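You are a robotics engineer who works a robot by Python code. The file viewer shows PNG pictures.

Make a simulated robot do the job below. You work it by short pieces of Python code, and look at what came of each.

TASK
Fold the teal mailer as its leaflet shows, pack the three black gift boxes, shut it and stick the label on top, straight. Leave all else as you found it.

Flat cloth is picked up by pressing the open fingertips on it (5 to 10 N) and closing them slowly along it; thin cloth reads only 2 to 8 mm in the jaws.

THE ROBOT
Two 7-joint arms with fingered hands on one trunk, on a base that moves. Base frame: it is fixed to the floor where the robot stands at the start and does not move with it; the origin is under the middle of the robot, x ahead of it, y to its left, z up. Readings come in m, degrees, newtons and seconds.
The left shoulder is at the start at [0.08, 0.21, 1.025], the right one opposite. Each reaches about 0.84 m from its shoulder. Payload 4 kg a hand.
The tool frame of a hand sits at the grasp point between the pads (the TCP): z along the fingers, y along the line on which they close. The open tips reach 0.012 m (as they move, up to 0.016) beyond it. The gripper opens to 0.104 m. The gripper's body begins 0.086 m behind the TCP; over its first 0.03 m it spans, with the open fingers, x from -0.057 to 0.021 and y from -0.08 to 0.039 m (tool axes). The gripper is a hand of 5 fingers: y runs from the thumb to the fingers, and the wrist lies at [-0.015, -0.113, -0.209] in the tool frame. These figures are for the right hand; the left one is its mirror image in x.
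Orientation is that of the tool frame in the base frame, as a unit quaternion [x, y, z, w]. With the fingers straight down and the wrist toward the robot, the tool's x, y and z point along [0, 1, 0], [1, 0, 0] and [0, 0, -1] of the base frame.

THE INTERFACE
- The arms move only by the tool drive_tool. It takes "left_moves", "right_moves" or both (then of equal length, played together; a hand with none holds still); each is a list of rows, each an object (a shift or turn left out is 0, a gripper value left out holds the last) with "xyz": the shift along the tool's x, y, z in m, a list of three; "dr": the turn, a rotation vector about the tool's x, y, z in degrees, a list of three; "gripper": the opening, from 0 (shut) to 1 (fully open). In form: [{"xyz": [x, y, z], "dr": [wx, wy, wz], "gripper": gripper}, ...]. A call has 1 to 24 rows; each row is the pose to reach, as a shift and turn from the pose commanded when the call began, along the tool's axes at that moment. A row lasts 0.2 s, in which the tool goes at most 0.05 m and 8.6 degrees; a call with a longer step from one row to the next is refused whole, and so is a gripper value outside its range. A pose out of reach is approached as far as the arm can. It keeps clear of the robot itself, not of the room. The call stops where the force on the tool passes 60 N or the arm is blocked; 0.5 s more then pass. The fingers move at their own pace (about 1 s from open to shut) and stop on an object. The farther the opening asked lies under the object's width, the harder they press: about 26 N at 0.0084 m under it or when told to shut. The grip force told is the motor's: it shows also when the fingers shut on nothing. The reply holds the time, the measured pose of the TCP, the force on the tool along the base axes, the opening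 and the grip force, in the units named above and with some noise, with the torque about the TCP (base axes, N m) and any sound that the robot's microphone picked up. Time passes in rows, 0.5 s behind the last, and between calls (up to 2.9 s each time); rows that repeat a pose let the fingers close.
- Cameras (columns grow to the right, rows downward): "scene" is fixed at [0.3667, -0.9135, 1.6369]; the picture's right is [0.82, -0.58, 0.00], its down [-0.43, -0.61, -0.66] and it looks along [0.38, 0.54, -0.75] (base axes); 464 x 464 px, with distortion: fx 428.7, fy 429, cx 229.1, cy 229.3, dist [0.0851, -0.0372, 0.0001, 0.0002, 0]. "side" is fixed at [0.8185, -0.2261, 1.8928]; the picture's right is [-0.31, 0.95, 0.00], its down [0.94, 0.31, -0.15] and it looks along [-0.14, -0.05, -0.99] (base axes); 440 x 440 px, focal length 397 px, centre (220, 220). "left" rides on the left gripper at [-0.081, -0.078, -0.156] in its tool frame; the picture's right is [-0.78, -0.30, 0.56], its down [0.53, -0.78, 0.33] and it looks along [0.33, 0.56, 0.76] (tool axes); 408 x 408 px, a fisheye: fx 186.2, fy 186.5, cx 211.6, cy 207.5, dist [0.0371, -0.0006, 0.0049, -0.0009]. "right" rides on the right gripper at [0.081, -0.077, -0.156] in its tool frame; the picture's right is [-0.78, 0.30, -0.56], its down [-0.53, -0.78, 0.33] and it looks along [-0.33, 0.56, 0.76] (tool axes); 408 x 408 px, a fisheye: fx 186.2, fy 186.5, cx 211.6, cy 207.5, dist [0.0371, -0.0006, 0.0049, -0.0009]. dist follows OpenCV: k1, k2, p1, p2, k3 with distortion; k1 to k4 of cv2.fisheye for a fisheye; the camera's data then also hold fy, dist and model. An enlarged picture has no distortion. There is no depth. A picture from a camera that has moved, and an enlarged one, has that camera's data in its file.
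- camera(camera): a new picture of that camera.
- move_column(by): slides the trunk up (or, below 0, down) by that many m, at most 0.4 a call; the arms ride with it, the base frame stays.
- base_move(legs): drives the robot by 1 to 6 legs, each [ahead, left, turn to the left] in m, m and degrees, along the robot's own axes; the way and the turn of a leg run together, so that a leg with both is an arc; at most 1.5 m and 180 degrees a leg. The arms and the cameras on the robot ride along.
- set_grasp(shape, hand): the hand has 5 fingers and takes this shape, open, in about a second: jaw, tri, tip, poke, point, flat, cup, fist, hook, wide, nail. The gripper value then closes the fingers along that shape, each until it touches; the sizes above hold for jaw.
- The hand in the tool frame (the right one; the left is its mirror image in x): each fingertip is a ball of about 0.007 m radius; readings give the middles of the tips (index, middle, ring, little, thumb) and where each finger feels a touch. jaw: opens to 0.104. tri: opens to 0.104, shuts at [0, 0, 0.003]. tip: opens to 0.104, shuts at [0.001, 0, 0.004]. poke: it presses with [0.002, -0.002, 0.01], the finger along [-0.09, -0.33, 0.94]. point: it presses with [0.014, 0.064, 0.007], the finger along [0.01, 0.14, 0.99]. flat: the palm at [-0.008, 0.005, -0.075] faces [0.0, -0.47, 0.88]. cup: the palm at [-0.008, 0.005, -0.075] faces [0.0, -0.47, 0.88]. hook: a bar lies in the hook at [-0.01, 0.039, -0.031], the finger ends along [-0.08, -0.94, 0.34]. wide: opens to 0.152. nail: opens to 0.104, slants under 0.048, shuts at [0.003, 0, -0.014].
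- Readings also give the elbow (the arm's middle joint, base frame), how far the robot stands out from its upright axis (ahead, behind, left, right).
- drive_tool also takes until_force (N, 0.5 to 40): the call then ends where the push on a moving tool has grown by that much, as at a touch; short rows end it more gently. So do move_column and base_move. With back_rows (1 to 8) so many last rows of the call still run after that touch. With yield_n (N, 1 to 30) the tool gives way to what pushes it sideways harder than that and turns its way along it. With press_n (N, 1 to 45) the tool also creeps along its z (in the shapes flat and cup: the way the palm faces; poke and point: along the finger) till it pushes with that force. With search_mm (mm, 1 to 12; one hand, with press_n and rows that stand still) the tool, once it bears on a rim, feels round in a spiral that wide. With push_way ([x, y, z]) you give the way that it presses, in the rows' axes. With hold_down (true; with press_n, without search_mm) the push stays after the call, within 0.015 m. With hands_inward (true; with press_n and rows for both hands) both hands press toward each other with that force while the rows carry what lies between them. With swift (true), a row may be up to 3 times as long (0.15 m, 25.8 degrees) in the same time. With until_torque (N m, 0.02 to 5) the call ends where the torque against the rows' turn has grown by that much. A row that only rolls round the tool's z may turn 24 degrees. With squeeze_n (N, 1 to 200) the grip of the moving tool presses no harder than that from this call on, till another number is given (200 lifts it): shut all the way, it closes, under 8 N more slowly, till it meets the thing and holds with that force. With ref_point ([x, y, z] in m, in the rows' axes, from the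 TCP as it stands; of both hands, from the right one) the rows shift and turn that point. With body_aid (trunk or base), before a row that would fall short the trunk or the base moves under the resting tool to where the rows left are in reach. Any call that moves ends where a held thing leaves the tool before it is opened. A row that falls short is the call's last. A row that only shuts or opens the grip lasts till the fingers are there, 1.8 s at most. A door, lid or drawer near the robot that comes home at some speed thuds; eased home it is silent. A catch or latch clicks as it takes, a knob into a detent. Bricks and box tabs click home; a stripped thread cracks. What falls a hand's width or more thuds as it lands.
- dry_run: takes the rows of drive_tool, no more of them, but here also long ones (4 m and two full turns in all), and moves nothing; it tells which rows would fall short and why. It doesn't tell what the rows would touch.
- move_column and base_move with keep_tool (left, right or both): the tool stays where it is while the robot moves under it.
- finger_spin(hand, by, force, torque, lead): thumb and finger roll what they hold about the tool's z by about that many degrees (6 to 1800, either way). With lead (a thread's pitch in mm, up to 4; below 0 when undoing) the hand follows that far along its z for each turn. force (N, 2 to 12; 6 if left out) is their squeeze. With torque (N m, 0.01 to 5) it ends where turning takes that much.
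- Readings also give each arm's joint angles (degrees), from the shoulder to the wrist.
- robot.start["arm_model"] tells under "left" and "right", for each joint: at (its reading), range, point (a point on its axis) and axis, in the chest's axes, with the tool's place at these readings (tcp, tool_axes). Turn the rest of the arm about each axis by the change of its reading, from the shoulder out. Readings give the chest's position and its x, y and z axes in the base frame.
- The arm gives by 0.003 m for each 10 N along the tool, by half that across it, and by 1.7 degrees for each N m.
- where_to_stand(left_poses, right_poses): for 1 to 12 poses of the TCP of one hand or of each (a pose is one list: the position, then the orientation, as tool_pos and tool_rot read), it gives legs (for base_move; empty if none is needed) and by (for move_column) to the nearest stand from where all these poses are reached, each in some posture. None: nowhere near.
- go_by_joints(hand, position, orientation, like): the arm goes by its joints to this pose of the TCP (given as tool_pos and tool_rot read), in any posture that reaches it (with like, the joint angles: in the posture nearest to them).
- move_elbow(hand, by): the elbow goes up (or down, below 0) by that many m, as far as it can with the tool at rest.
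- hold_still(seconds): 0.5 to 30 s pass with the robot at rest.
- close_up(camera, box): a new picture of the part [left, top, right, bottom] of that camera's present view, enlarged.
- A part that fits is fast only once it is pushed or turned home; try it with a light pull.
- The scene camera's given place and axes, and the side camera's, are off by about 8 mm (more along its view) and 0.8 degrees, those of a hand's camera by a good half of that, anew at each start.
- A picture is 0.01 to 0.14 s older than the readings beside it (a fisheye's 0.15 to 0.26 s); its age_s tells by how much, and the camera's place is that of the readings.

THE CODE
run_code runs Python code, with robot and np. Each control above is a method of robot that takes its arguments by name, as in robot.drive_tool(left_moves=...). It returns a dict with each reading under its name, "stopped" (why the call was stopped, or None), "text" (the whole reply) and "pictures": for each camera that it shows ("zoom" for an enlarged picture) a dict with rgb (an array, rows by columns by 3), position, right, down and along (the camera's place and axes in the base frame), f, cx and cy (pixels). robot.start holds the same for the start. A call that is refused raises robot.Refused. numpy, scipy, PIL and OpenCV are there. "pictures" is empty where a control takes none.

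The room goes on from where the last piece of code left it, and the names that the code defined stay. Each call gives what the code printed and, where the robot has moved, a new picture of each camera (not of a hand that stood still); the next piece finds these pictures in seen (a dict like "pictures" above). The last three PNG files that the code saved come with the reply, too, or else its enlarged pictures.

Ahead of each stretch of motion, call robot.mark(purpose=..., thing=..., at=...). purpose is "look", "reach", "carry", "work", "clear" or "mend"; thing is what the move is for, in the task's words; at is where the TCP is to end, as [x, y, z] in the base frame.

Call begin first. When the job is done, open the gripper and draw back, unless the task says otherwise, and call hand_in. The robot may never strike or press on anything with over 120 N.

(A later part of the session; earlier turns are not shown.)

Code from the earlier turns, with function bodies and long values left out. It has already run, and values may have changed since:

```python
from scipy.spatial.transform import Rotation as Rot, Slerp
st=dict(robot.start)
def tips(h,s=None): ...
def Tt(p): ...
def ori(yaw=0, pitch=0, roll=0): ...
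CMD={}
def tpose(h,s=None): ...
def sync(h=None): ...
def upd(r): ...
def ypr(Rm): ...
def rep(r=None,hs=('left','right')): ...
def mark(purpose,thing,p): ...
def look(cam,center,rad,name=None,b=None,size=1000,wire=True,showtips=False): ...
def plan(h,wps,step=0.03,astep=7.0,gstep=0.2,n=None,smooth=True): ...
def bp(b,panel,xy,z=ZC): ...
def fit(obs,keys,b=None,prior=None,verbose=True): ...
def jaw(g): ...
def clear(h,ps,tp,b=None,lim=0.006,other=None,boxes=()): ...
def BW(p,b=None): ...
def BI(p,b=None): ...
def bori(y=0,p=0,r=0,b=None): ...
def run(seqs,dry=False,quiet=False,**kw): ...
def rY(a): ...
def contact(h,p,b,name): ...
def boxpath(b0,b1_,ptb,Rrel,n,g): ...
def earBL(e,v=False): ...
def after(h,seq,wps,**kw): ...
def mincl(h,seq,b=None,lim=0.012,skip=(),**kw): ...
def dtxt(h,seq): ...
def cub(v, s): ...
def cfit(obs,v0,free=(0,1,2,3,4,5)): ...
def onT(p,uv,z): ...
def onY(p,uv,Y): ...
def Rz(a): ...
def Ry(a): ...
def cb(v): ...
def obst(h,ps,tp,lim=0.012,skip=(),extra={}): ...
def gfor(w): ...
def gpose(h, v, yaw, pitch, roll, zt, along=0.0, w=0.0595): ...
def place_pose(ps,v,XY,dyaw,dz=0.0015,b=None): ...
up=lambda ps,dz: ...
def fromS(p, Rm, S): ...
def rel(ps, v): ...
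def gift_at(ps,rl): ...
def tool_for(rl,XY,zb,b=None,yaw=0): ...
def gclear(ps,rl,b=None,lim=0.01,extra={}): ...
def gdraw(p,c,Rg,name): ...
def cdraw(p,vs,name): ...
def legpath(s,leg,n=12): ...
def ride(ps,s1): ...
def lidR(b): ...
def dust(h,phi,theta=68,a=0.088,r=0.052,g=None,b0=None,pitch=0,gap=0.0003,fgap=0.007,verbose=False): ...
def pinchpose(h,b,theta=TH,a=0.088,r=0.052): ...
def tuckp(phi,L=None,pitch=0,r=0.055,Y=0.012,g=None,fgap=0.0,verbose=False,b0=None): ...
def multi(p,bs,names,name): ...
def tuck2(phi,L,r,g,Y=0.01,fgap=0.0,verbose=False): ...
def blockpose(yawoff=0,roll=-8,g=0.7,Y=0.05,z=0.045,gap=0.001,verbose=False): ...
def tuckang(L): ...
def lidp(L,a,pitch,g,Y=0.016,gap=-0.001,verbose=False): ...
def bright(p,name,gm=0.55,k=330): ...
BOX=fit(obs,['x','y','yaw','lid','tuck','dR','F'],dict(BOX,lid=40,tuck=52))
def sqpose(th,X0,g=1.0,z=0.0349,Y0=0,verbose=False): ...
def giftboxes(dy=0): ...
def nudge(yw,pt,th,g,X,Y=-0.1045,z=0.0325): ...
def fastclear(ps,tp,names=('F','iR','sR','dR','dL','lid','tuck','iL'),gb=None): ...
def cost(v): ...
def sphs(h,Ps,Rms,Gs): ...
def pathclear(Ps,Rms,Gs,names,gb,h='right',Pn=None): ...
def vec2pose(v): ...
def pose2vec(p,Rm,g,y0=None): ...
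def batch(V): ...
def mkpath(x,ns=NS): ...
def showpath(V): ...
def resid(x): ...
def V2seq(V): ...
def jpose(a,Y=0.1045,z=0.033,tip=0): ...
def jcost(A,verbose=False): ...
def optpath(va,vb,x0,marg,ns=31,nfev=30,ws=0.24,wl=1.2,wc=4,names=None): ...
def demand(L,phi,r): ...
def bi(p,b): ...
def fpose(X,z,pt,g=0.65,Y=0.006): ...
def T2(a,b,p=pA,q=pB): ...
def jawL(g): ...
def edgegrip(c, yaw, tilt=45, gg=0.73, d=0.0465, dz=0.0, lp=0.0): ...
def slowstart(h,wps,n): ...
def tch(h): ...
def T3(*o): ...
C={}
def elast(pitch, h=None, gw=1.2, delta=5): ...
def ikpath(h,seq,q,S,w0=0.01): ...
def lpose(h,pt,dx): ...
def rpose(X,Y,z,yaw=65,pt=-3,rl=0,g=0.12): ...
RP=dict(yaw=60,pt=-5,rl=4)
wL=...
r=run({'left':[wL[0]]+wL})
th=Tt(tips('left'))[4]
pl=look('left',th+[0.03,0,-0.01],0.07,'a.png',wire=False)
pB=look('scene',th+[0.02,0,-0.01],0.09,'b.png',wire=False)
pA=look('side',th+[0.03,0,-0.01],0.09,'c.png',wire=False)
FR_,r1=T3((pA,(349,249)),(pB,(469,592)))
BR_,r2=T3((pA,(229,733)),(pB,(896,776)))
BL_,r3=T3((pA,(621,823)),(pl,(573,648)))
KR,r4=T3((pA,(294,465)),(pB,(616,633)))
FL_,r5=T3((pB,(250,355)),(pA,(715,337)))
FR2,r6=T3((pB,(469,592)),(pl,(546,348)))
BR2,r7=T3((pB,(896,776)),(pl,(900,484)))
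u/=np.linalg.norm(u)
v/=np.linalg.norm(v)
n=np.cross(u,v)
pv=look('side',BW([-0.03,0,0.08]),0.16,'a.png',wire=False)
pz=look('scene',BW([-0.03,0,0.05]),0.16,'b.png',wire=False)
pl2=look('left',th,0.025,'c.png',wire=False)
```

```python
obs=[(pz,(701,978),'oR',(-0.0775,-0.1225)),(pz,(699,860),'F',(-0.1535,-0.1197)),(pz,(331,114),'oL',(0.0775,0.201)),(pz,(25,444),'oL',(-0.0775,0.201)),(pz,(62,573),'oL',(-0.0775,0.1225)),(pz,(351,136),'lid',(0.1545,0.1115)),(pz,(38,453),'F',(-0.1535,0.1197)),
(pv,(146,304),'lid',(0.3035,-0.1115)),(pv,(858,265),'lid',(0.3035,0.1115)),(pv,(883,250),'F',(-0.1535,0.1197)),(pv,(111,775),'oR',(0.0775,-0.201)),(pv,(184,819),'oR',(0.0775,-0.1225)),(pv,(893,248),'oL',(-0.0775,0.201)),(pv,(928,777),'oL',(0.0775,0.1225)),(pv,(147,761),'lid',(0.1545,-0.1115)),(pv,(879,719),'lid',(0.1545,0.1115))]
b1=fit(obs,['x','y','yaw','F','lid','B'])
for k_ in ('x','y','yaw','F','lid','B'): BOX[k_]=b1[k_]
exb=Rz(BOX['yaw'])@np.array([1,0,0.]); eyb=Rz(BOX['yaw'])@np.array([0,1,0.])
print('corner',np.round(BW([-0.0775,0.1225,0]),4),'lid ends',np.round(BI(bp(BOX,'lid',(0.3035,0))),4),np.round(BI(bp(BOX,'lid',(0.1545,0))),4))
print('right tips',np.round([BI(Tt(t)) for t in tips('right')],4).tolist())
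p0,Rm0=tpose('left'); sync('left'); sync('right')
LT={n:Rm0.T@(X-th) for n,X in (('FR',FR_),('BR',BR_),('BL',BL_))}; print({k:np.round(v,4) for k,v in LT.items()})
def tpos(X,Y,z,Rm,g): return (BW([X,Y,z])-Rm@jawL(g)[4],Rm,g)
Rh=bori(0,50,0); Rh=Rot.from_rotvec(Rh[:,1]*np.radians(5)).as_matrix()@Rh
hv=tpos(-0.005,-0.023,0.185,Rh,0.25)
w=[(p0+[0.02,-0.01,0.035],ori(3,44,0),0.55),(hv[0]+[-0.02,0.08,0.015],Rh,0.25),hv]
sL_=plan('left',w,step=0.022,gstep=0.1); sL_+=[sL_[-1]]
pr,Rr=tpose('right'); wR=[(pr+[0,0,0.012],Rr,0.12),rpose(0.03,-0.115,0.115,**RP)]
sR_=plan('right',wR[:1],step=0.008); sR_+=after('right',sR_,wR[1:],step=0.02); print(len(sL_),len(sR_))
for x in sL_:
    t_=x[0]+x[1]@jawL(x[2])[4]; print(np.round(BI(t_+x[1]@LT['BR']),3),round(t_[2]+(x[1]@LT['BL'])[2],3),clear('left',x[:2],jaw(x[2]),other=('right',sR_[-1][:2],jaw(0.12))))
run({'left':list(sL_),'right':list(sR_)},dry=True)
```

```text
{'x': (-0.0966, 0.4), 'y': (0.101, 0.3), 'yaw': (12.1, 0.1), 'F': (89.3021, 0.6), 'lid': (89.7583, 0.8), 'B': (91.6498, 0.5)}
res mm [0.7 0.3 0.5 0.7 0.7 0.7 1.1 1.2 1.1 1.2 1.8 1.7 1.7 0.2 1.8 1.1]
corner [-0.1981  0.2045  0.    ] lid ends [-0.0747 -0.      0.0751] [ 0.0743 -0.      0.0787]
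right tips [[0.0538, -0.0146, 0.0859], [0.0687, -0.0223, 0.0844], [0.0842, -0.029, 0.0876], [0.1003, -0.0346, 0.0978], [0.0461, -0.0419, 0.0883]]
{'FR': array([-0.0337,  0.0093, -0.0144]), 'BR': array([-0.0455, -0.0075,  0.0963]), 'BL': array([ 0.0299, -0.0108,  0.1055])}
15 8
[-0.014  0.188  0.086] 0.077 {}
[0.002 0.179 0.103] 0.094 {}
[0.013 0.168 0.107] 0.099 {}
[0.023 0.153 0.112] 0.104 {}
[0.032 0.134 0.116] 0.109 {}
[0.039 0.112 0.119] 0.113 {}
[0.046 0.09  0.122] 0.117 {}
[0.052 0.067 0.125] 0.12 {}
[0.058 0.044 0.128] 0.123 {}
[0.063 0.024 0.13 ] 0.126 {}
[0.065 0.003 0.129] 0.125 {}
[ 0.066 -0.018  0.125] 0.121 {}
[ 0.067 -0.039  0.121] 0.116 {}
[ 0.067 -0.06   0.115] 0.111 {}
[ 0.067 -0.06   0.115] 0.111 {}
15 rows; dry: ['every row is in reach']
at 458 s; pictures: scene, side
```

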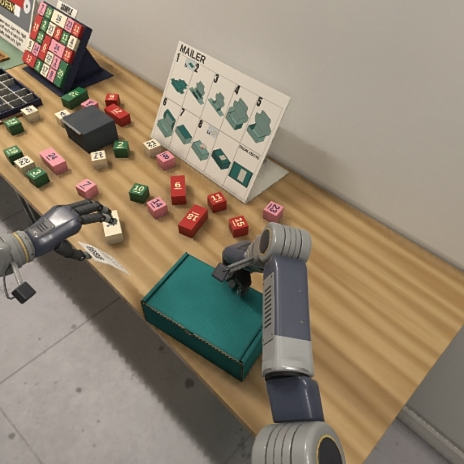

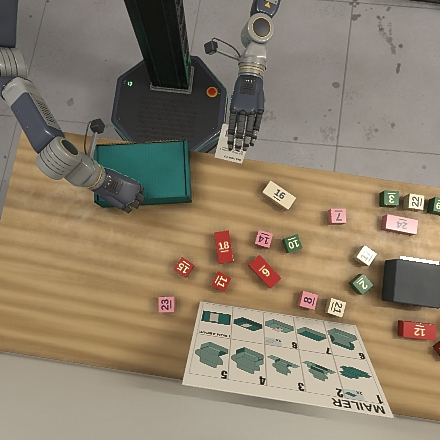

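```python
mark('mend','label that came away on the thumb',hv[0])
r=run({'left':sL_,'right':sR_})
th=Tt(tips('left'))[4]; print(np.round(BI(th),4))
pl=look('left',BW([0.03,-0.02,0.13]),0.1,'a.png',wire=False)
pw=look('right',BW([0.02,-0.02,0.12]),0.12,'b.png',wire=False)
pA=look('side',BW([0.02,-0.0,0.09]),0.14,'c.png',wire=False)
```

```text
!! off left [0.0037 0.0022 0.0004] 0.2
t 461.3 stopped: None ["left joints allow a turn about the tool's z of: [180.0, -150.0]", "right joints allow a turn about the tool's z of: [90.0, -80.0]"]
   left [-0.0817  0.0818  0.2032] [16.1 50.   3.3] F [ 0.3 -0.4  0.1] open 0.0263 ff 0.1 q [-71, 4, 23, 107, -78, -65, 62]
   right [-0.0485 -0.0173  0.1201] [72.2 -5.2  4.1] F [ 0.1 -0.4  0. ] open 0.014 ff 0.1 q [22, 50, -51, 77, 61, -86, -35]
[-0.0011 -0.0222  0.1858]
at 462 s; pictures: scene, right, left, side, a.png, b.png, c.png
```

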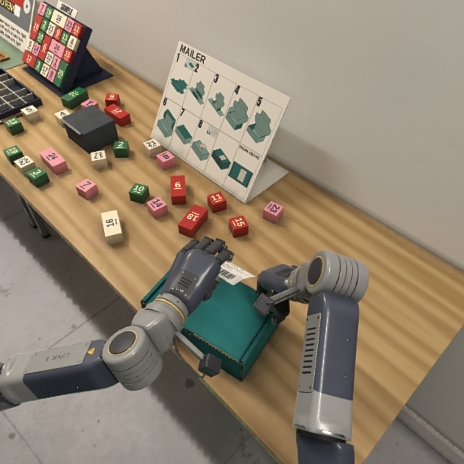

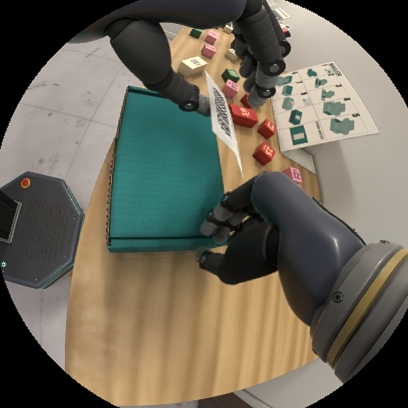

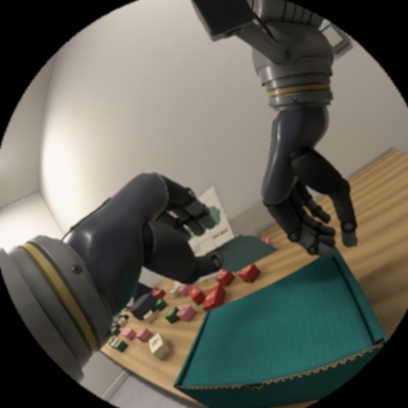

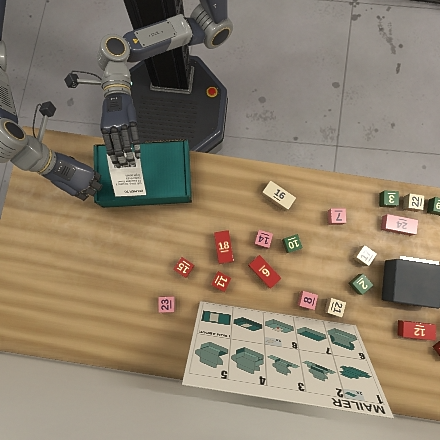

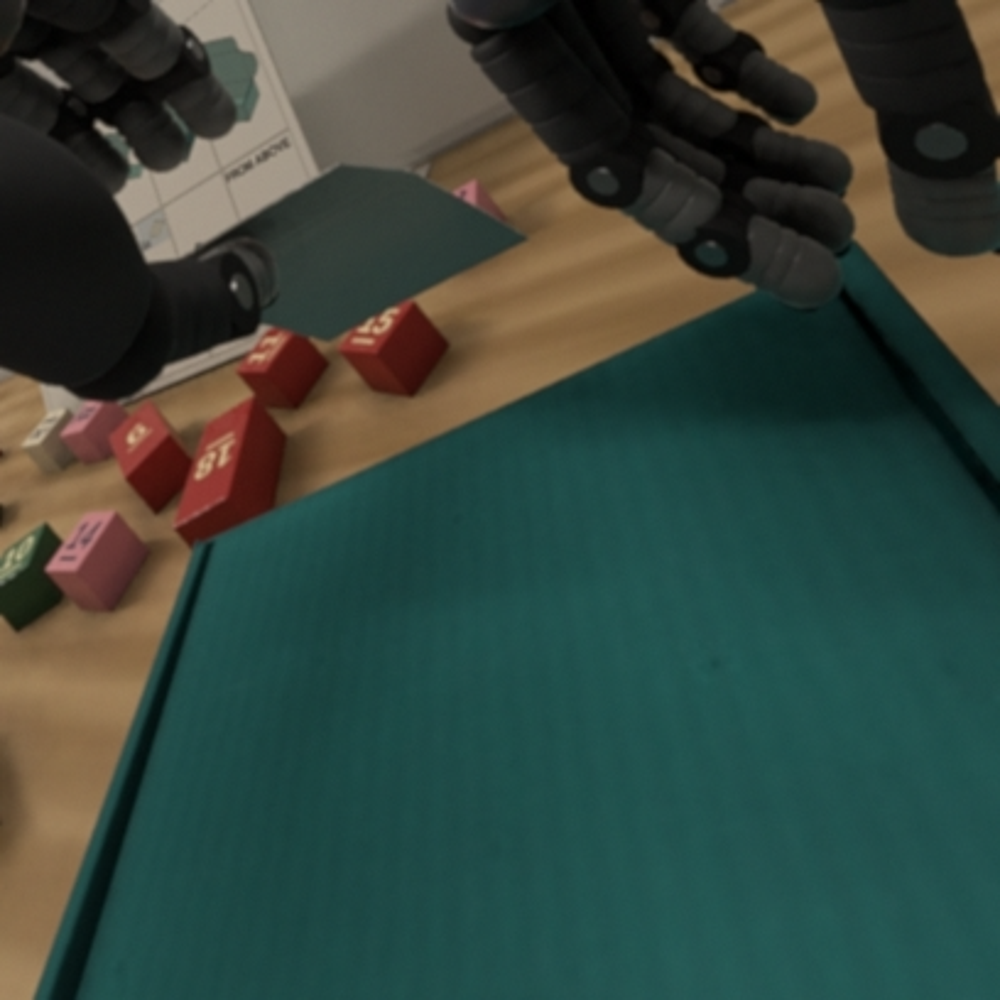

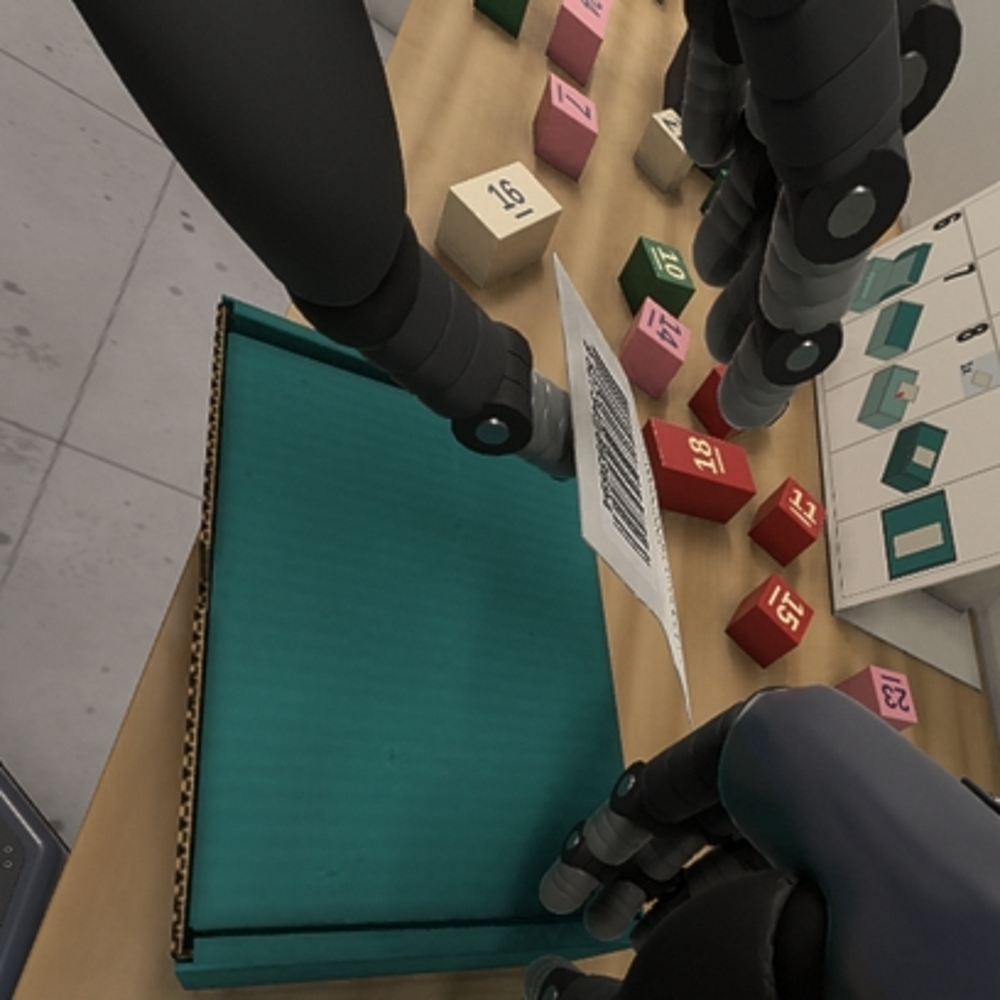

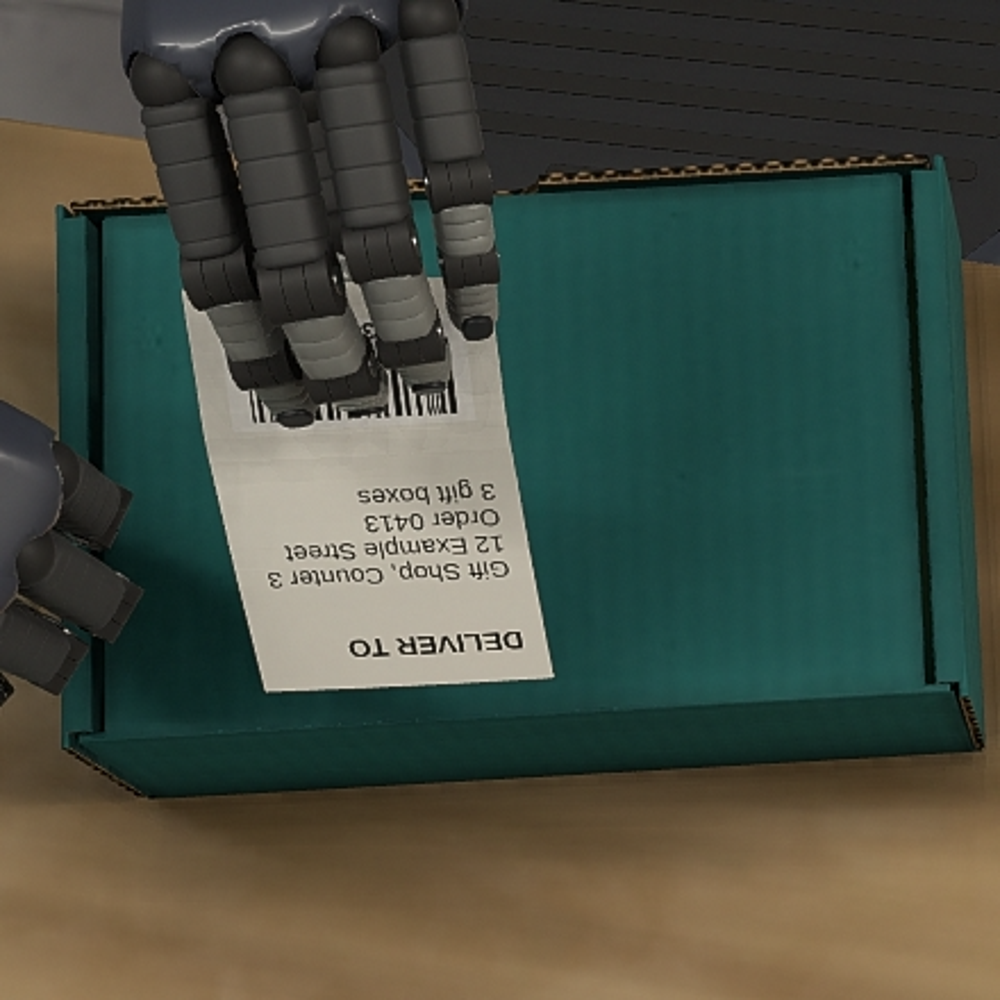

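```python
r=upd(robot.hold_still(seconds=0.5)) if False else None
pB=look('scene',BW([0.03,-0.02,0.14]),0.1,'a.png',wire=False)
for n,o in [('BR A+w',[(pA,(265,692)),(pw,(691,722))]),('BR A+l',[(pA,(265,692)),(pl,(527,238))]),('BL A+l',[(pA,(554,677)),(pl,(327,341))]),('FR w+l',[(pw,(583,536)),(pl,(341,163))]),('FR A+w',[(pA,(183,289)),(pw,(583,536))])]:
    X,rr=T3(*o); print(n,np.round(BI(X),4),rr)
```

```text
BR A+w [ 0.0751 -0.0556  0.1257] [2. 2.]
BR A+l [ 0.0755 -0.0561  0.1245] [1.5 1.5]
BL A+l [0.076  0.0197 0.1257] [1.5 1.5]
FR w+l [-0.0094 -0.0581  0.1979] [0.2 0.2]
FR A+w [-0.0096 -0.0578  0.1977] [0.4 0.4]
at 462 s; pictures: a.png
```

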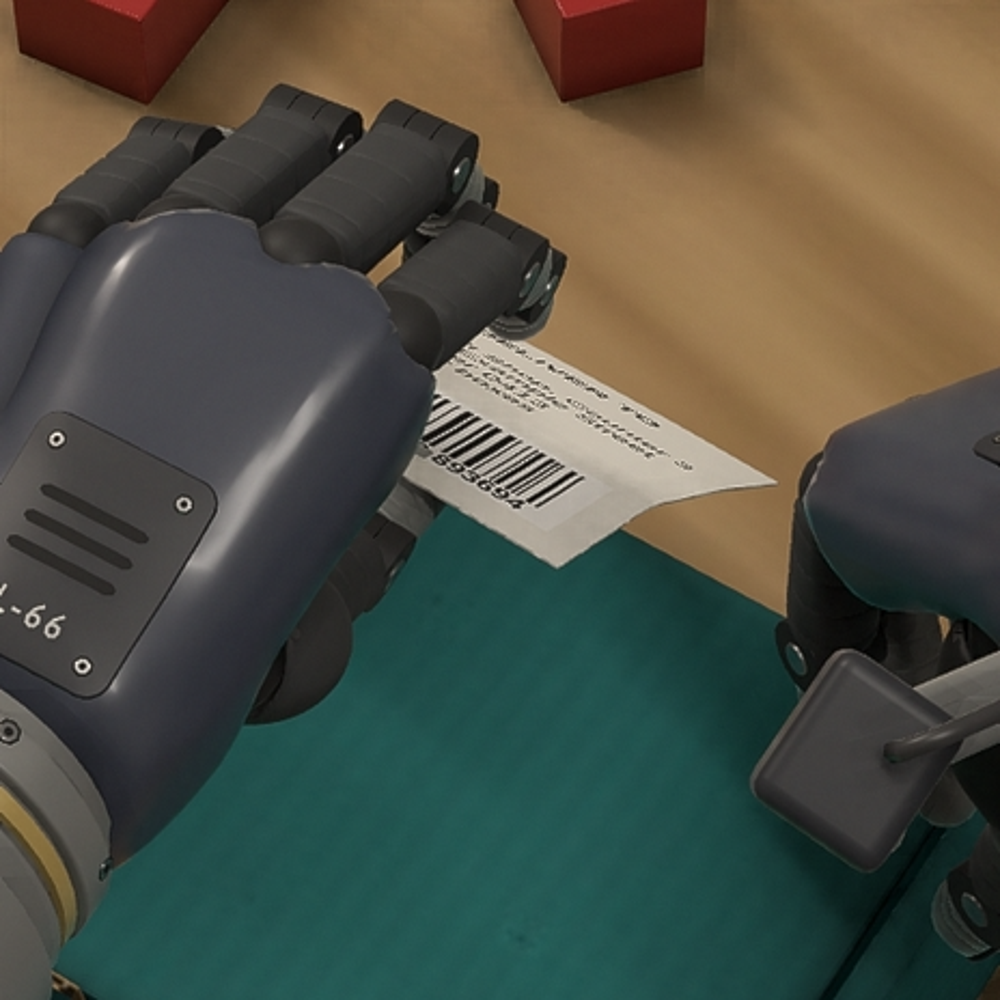

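```python
rc=robot.camera(camera='side'); print(list(rc.keys())[:12])
if 'left_tool_pos' in rc: upd(rc)
print('TCP',np.round(BI(tpose('left')[0]),4),'cmd',np.round(BI(hv[0]),4),'thumb',np.round(BI(Tt(tips('left'))[4]),4),ypr(tpose('left')[1]))
print('cam now vs at reading',np.round(Tt(pl['position'])-(tpose('left')[0]+tpose('left')[1]@np.array([-0.081,-0.078,-0.156])),4))
BR_,r1=T3((pA,(265,692)),(pB,(777,484))); FR_,r2=T3((pA,(183,289)),(pB,(558,568))); print(np.round(BI(BR_),4),r1,np.round(BI(FR_),4),r2)
for dz in (-0.002,0,0.002):
    b=BI(onT(pA,(554,677),BR_[2]+dz)); a=BI(BR_); print(dz,np.round(b,4),'len %.4f'%np.linalg.norm(b-a),'yaw %.2f'%np.degrees(np.arctan2(-(b[0]-a[0]),b[1]-a[1])))
for n,uv in (('BR',(527,238)),('BL',(327,341))): print(n,np.round(BI(onT(pl,uv,BR_[2])),4))
```

```text
['stopped', 'text', 'taken', 'pictures']
TCP [ 0.0105 -0.0219  0.2032] cmd [ 0.0064 -0.0232  0.2028] thumb [-0.0011 -0.0222  0.1858] [16.1 50.   3.3]
cam now vs at reading [-0.0036 -0.0017  0.0008]
[ 0.0756 -0.0574  0.1239] [0.4 0.4] [-0.01   -0.0575  0.1978] [0. 0.]
-0.002 [0.0758 0.0178 0.1219] len 0.0752 yaw -0.16
0 [0.0763 0.0182 0.1239] len 0.0755 yaw -0.51
0.002 [0.0768 0.0185 0.1259] len 0.0759 yaw -0.86
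BR [ 0.0757 -0.0545  0.1239]
BL [0.0789 0.0231 0.1239]
at 462 s; pictures: none, as the robot has not moved
```

```python
CMD['left']=(hv[0],hv[1])
Rl=Rz(0.35)@hv[1]; thT=hv[1].T@(BW([-0.0050,-0.0236,0.1862])-hv[0]); print(np.round(thT,4),np.round(jawL(0.25)[4],4))
def lp2(X,z,Y=-0.0241,Rm=None): 
    Rm=Rl if Rm is None else Rm; return (BW([X,Y,z])-Rm@thT,Rm,0.25)
pts=[]
for hc,ch in [(0.0687,0.1028),(0.06,0.1028),(0.05,0.1027),(0.04,0.1026),(0.03,0.1025),(0.022,0.1024),(0.0155,0.1022)]:
    pts.append((0.057-np.sqrt(ch**2-hc**2)-0.0040,0.0793+hc-0.0062))
print(np.round(pts,4))
arc=[lp2(*p) for p in pts]
s7=plan('left',[lp2(-0.021,0.158),lp2(pts[0][0],pts[0][1]+0.005),arc[0]],step=0.009); s7+=after('left',s7,arc[1:],step=0.006)
print(len(s7),dtxt('left',s7),clear('left',arc[-1][:2],jaw(0.25),lim=0.01,other=('right',tpose('right'),jaw(0.12))))
mark('mend','label onto the mailer\'s lid again',arc[-1][0])
r=run({'left':s7+[s7[-1]]*2})
print(np.round(BI(Tt(tips('left'))[4]),4),np.round(BI(CMD['left'][0])-BI(arc[-1][0]),4))
pB=look('scene',BW([0.0,-0.02,0.085]),0.12,'a.png',wire=False)
pw=look('right',BW([-0.01,-0.02,0.085]),0.08,'b.png',wire=False)
pA=look('side',BW([0.0,-0.0,0.08]),0.14,'c.png',wire=False)
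```

```text
[-0.0005 -0.0201  0.0019] [-0.     -0.021   0.0028]
[[-0.0235  0.1418]
 [-0.0305  0.1331]
 [-0.0367  0.1231]
 [-0.0415  0.1131]
 [-0.045   0.1031]
 [-0.047   0.0951]
 [-0.048   0.0886]]
16 every row is in reach {'thb2:F': 9, 'thb2:lid': 5, 'thbT:lid': 3}
t 465.5 stopped: None ["left joints allow a turn about the tool's z of: [100.0, -130.0]"]
   left [-0.126   0.0708  0.1056] [16.6 49.8  3.2] F [-0.1  0.   0.2] open 0.0263 ff 0.1 q [-75, -5, 16, 95, -85, -74, 85]
[-0.0468 -0.0239  0.0882] [ 0. -0. -0.]
at 466 s; pictures: scene, left, side, a.png, b.png, c.png
```

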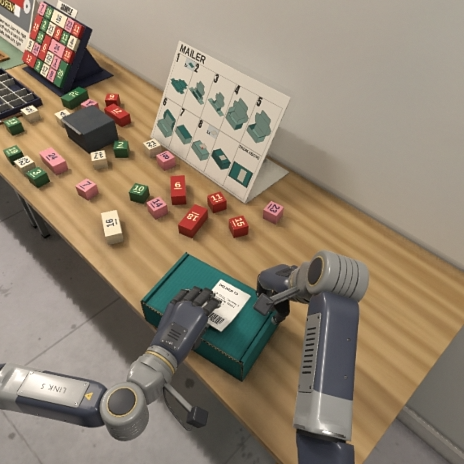

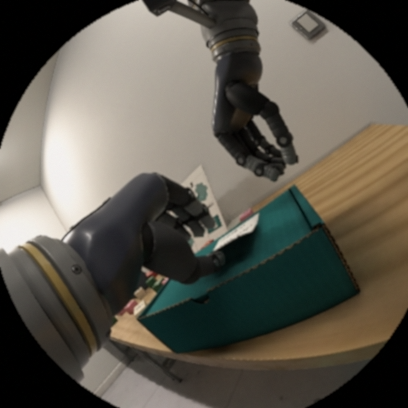

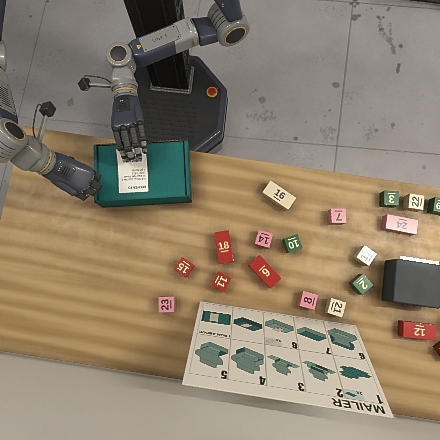

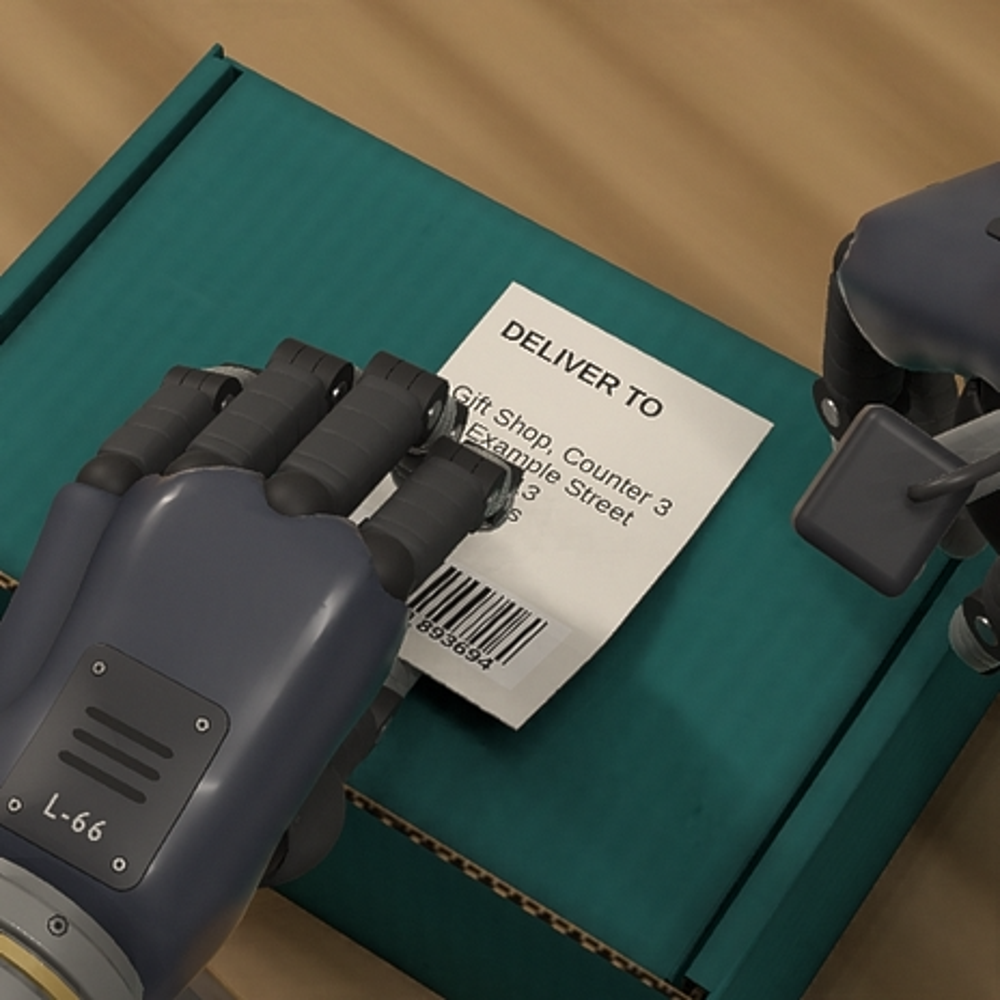

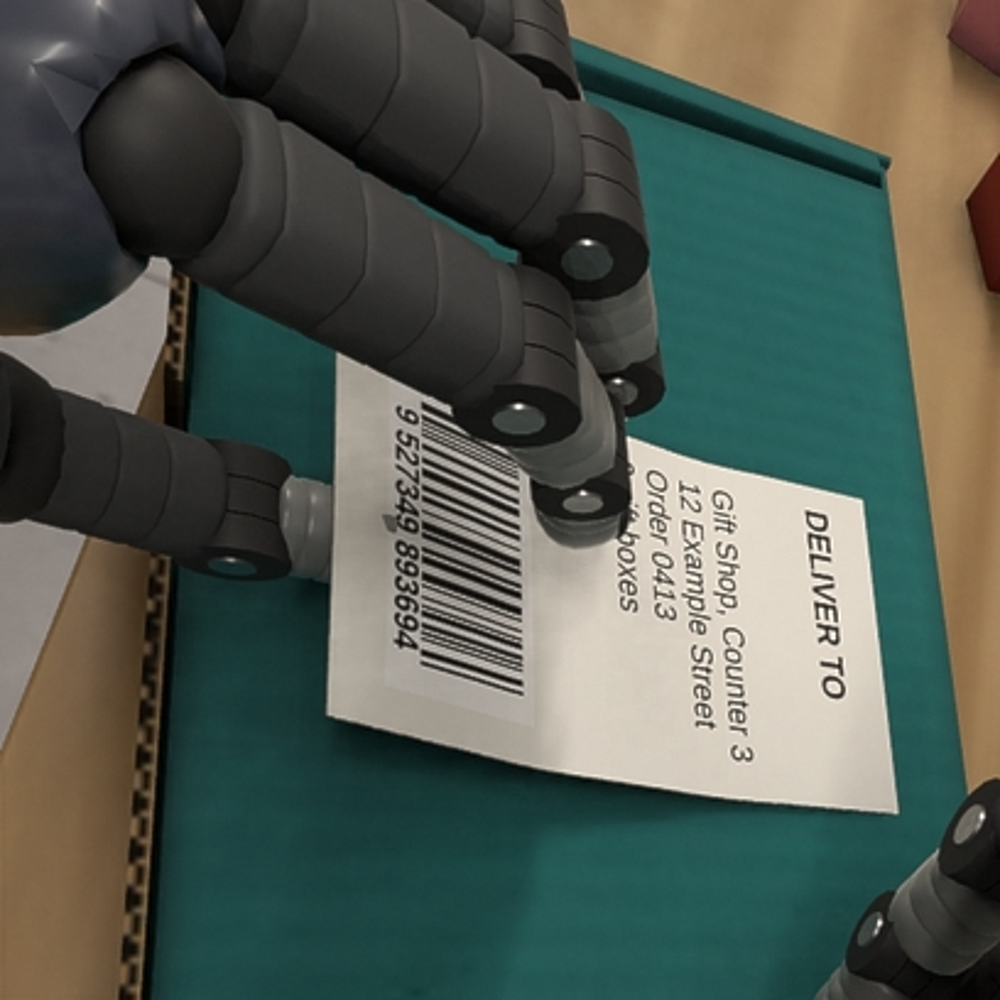

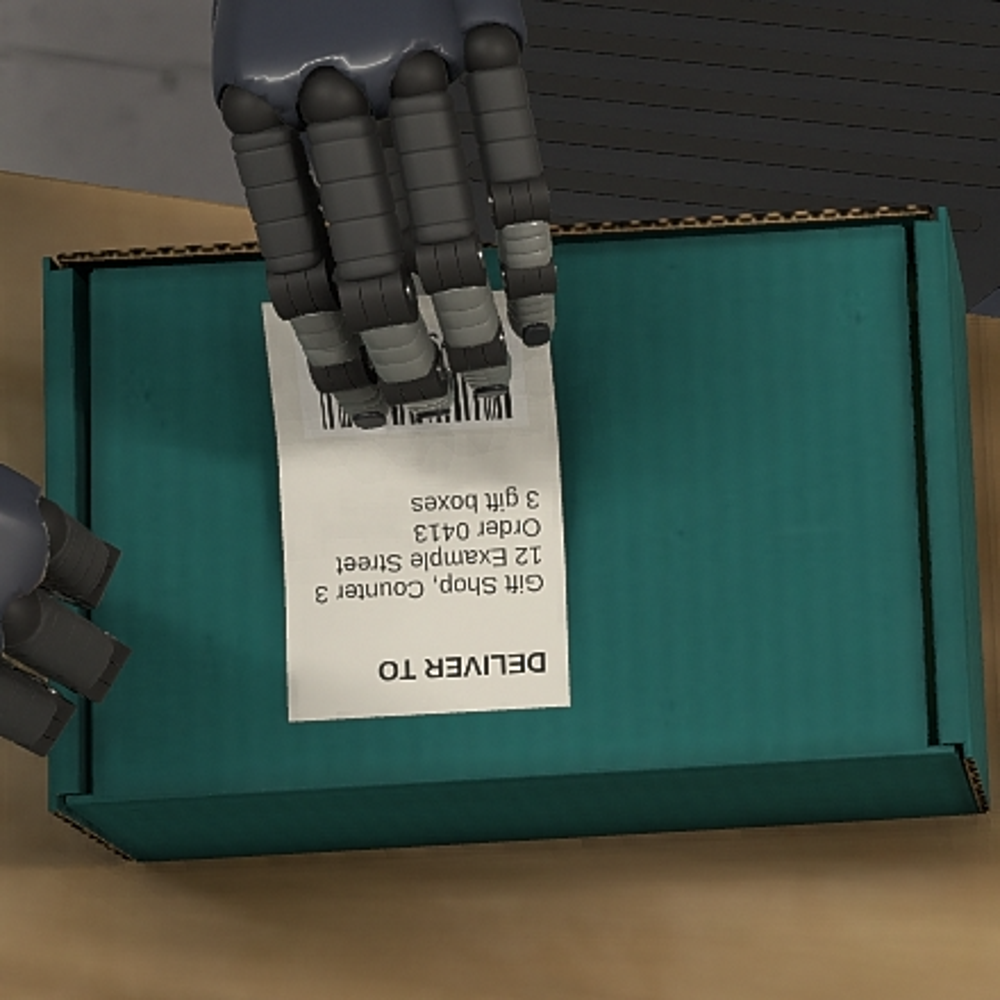

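```python
b1=fit([(pA,(92,270),'lid',(0.3035,-0.1115)),(pA,(904,225),'lid',(0.3035,0.1115)),(pA,(928,746),'lid',(0.1545,0.1115)),(pA,(93,794),'lid',(0.1545,-0.1115))],['x','y','yaw'])
for n,o in [('BR',[(pA,(289,721)),(pB,(774,425))]),('BL',[(pA,(570,706)),(pB,(513,282))]),('FR',[(pA,(262,304)),(pB,(517,729))]),('kink',[(pw,(520,763)),(pB,(585,663))])]:
    X,rr=T3(*o); C[n]=bi(X,b1); print(n,np.round(C[n],4),rr)
print('far edge yaw %.2f side yaw %.2f'%(np.degrees(np.arctan2(-(C['BL'][0]-C['BR'][0]),0.076)),np.degrees(np.arctan2(C['BR'][1]-C['FR'][1],0.114))))
print('left tips',np.round([BI(Tt(t)) for t in tips('left')],4).tolist())
for yaw,pt,rl,X in [(60,-5,4,0.03),(75,-5,4,0.02),(75,-5,0,0.02),(85,-5,2,0.015),(85,-5,2,0.025)]:
    ps=rpose(X,-0.02,0.084,yaw,pt,rl); print(yaw,X,np.round([BI(ps[0]+ps[1]@t) for t in jaw(0.12)],3).tolist(),{k:v for k,v in clear('right',ps[:2],jaw(0.12),lim=0.0,other=('left',tpose('left'),jaw(0.25))).items() if 'OTH' in k},dtxt('right',plan('right',[ps])))
```

```text
{'x': (-0.0966, 0.5), 'y': (0.101, 0.6), 'yaw': (12.0933, 0.2)}
res mm [0.7 0.9 0.9 1.3]
BR [ 0.057  -0.0595  0.0793] [0.2 0.2]
BL [0.0573 0.0164 0.0793] [0.3 0.3]
FR [-0.0535 -0.0594  0.0996] [0.2 0.2]
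kink [-0.0187 -0.0541  0.0729] [0.6 0.6]
far edge yaw -0.19 side yaw -0.06
left tips [[-0.0186, -0.0294, 0.1173], [-0.0208, -0.0119, 0.1193], [-0.023, 0.0046, 0.1229], [-0.0321, 0.0189, 0.1334], [-0.0468, -0.0239, 0.0882]]
60 0.03 [[0.023, -0.016, 0.085], [0.037, -0.024, 0.083], [0.052, -0.031, 0.086], [0.067, -0.037, 0.098], [0.014, -0.043, 0.088]] {'OTHER thb1/idx2': 14} every row is in reach
75 0.02 [[0.012, -0.018, 0.085], [0.028, -0.022, 0.083], [0.044, -0.025, 0.086], [0.06, -0.027, 0.098], [0.011, -0.046, 0.088]] {'OTHER thb1/idx2': 16} every row is in reach
75 0.02 [[0.012, -0.018, 0.084], [0.028, -0.022, 0.084], [0.044, -0.025, 0.088], [0.059, -0.027, 0.101], [0.011, -0.046, 0.087]] {'OTHER thb1/idx2': 12} every row is in reach
85 0.015 [[0.007, -0.019, 0.084], [0.023, -0.021, 0.084], [0.04, -0.021, 0.087], [0.055, -0.02, 0.099], [0.01, -0.047, 0.088]] {'OTHER idx1/rng2': 13} every row is in reach
85 0.025 [[0.017, -0.019, 0.084], [0.033, -0.021, 0.084], [0.05, -0.021, 0.087], [0.065, -0.02, 0.099], [0.02, -0.047, 0.088]] {'OTHER idx1/mid2': 22} every row is in reach
at 466 s; pictures: scene, side
```

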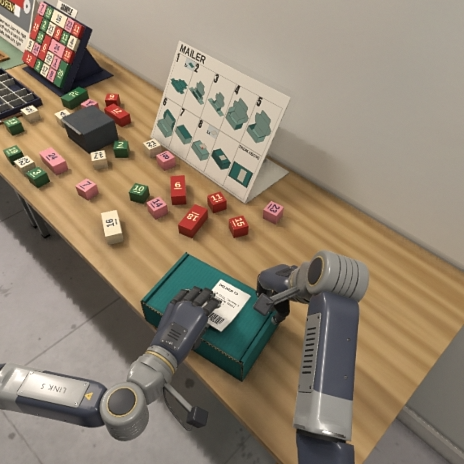

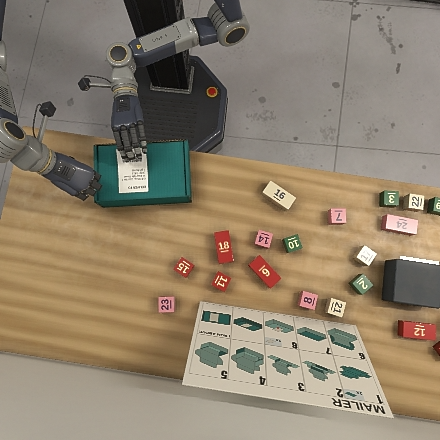

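```python
RP=dict(yaw=80,pt=-3,rl=3)
pr0=rpose(0.024,-0.018,0.089,**RP)
seq=plan('right',[rpose(0.027,-0.05,0.108,yaw=74,pt=-4,rl=3),rpose(0.024,-0.02,0.097,**RP),pr0],step=0.016)
print([{k:v for k,v in clear('right',x[:2],jaw(0.12),lim=0.0,other=('left',tpose('left'),jaw(0.25))).items()} for x in seq])
mark('work','label on the lid, pressing it on',pr0[0])
r=run({'right':seq},quiet=True)
r=upd(robot.drive_tool(right_moves=[{}]*9,press_n=20,hold_down=True)); sync('right'); rep(r)
print(np.round([BI(Tt(t)) for t in tips('right')],4).tolist(),st.get('right_mean force'))
pw=look('right',BW([-0.01,-0.02,0.085]),0.08,'b.png',wire=False)
pl=look('left',BW([-0.03,-0.02,0.085]),0.06,'a.png',wire=False); bright(pl,'a.png')
```

```text
[{}, {}, {'OTHER idx2/idx2': 33}, {'OTHER idx2/idx2': 27}, {'OTHER idx2/idxT': 22}, {'OTHER idx2/midT': 22}, {'OTHER thb1/idx2': 22}]
t 469.8 stopped: None ['right_touch: [[0.0041, 0.0118, 0.0102], [-0.0146, 0.0086, 0.0103], -, -, -]', "right joints allow a turn about the tool's z of: [150.0, -60.0]"]
   left [-0.1281  0.0714  0.1066] [16.6 50.1  3.2] F [ 0.5 -0.7  0.5] open 0.026 ff 0.0 q [-75, -5, 16, 95, -85, -74, 86]
   right [-0.0716  0.0776  0.0888] [92.  -2.   3.1] F [ 0.3  2.2 19.9] open 0.0121 ff 0.1 q [8, 51, -52, 65, 67, -80, -50]
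[[0.0156, -0.0165, 0.0847], [0.0323, -0.0193, 0.0842], [0.0493, -0.0198, 0.087], [0.0657, -0.0201, 0.0974], [0.0164, -0.0429, 0.086]] [-0.09, 2.37, 16.06]
at 470 s; pictures: scene, right, side, b.png, a.png
```

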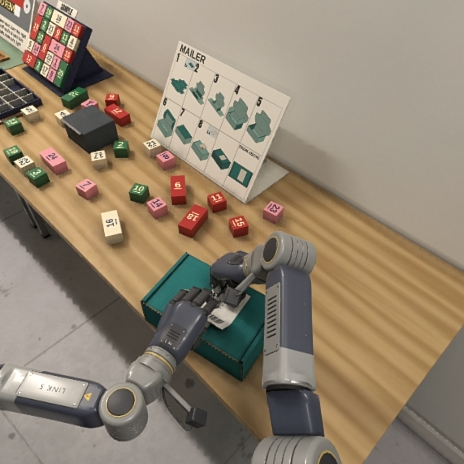

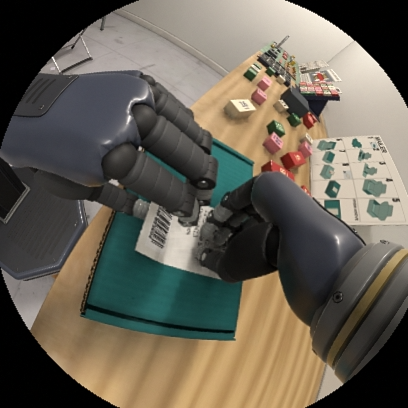

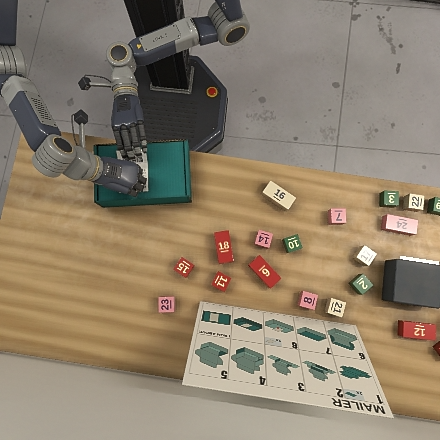

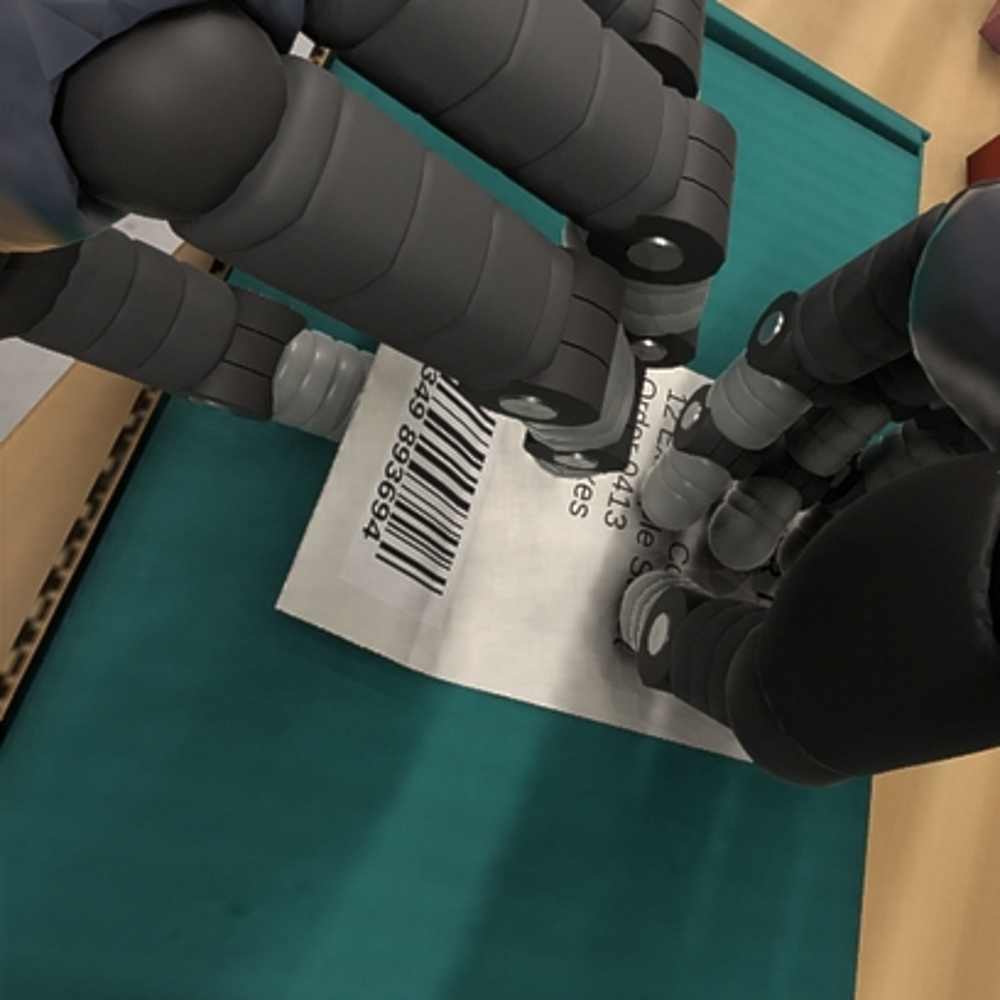

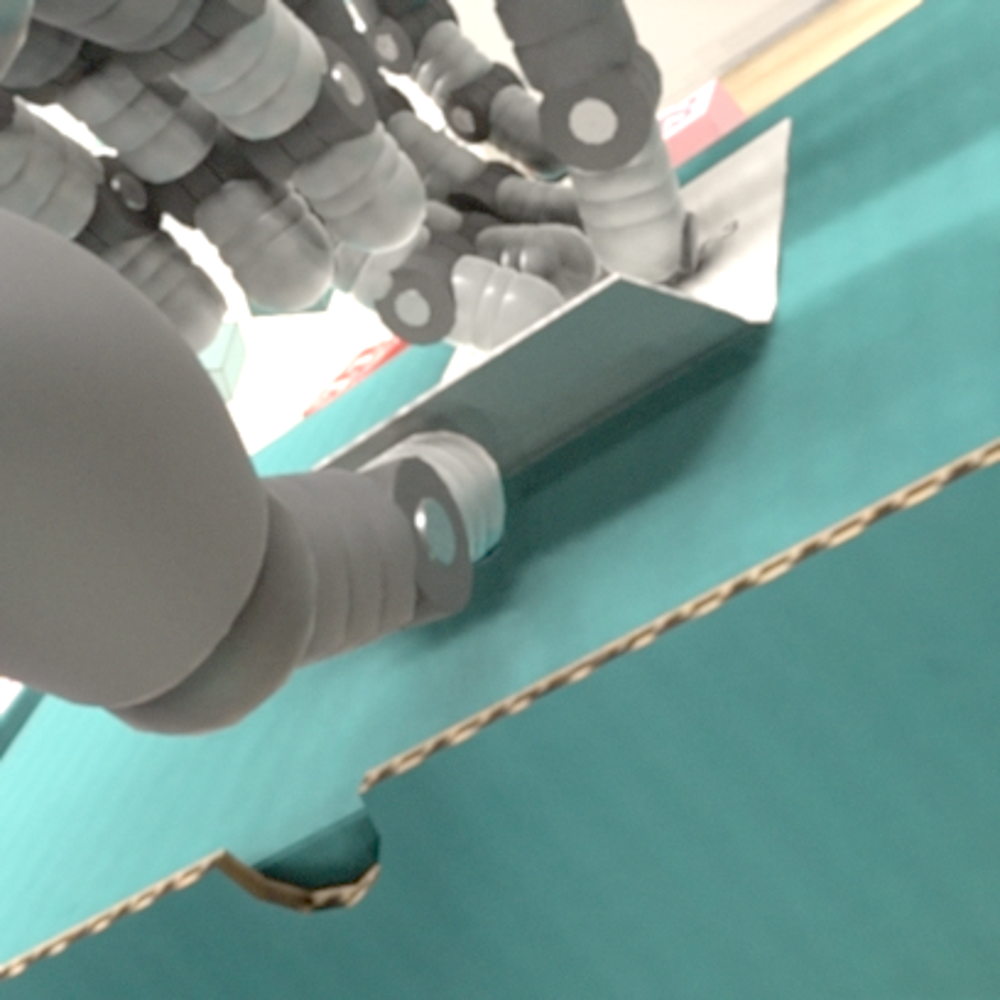

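```python
pl0,Rl0=tpose('left'); sync('left')
seq=[(pl0-exb*d,Rl0,0.25) for d in np.arange(0.002,0.0221,0.002)]
mark('clear','label, sliding the thumb out from under it',seq[-1][0])
r=run({'left':seq+[seq[-1]]*2},until_force=13); rep(r,hs=('right',))
print(np.round(BI(Tt(tips('left'))[4]),4),st.get('left_mean force'),st.get('right_mean force'))
pw=look('right',BW([-0.02,-0.02,0.085]),0.08,'b.png',wire=False)
pl=look('left',BW([-0.04,-0.02,0.085]),0.06,'a.png',wire=False); bright(pl,'a.png')
```

```text
t 473.6 stopped: None ['right_touch: [[0.004, 0.0161, 0.0118], [-0.015, 0.0096, 0.0111], -, -, -]', "left joints allow a turn about the tool's z of: [110.0, -120.0]"]
   left [-0.1469  0.0661  0.1064] [16.7 50.   3.3] F [-0.6  0.   0.3] open 0.026 ff 0.0 q [-77, -6, 13, 96, -86, -78, 86]
t 473.6 stopped: None ['right_touch: [[0.004, 0.0161, 0.0118], [-0.015, 0.0096, 0.0111], -, -, -]', "left joints allow a turn about the tool's z of: [110.0, -120.0]"]
   right [-0.0712  0.0751  0.0895] [91.8 -2.   2.7] F [-1.9 -1.6 19.1] open 0.0127 ff 0.1 q [8, 51, -52, 65, 67, -80, -50]
[-0.0681 -0.024   0.089 ] [0.08, 0.23, -0.21] [-0.71, -1.17, 20.17]
at 474 s; pictures: scene, left, side, b.png, a.png
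```

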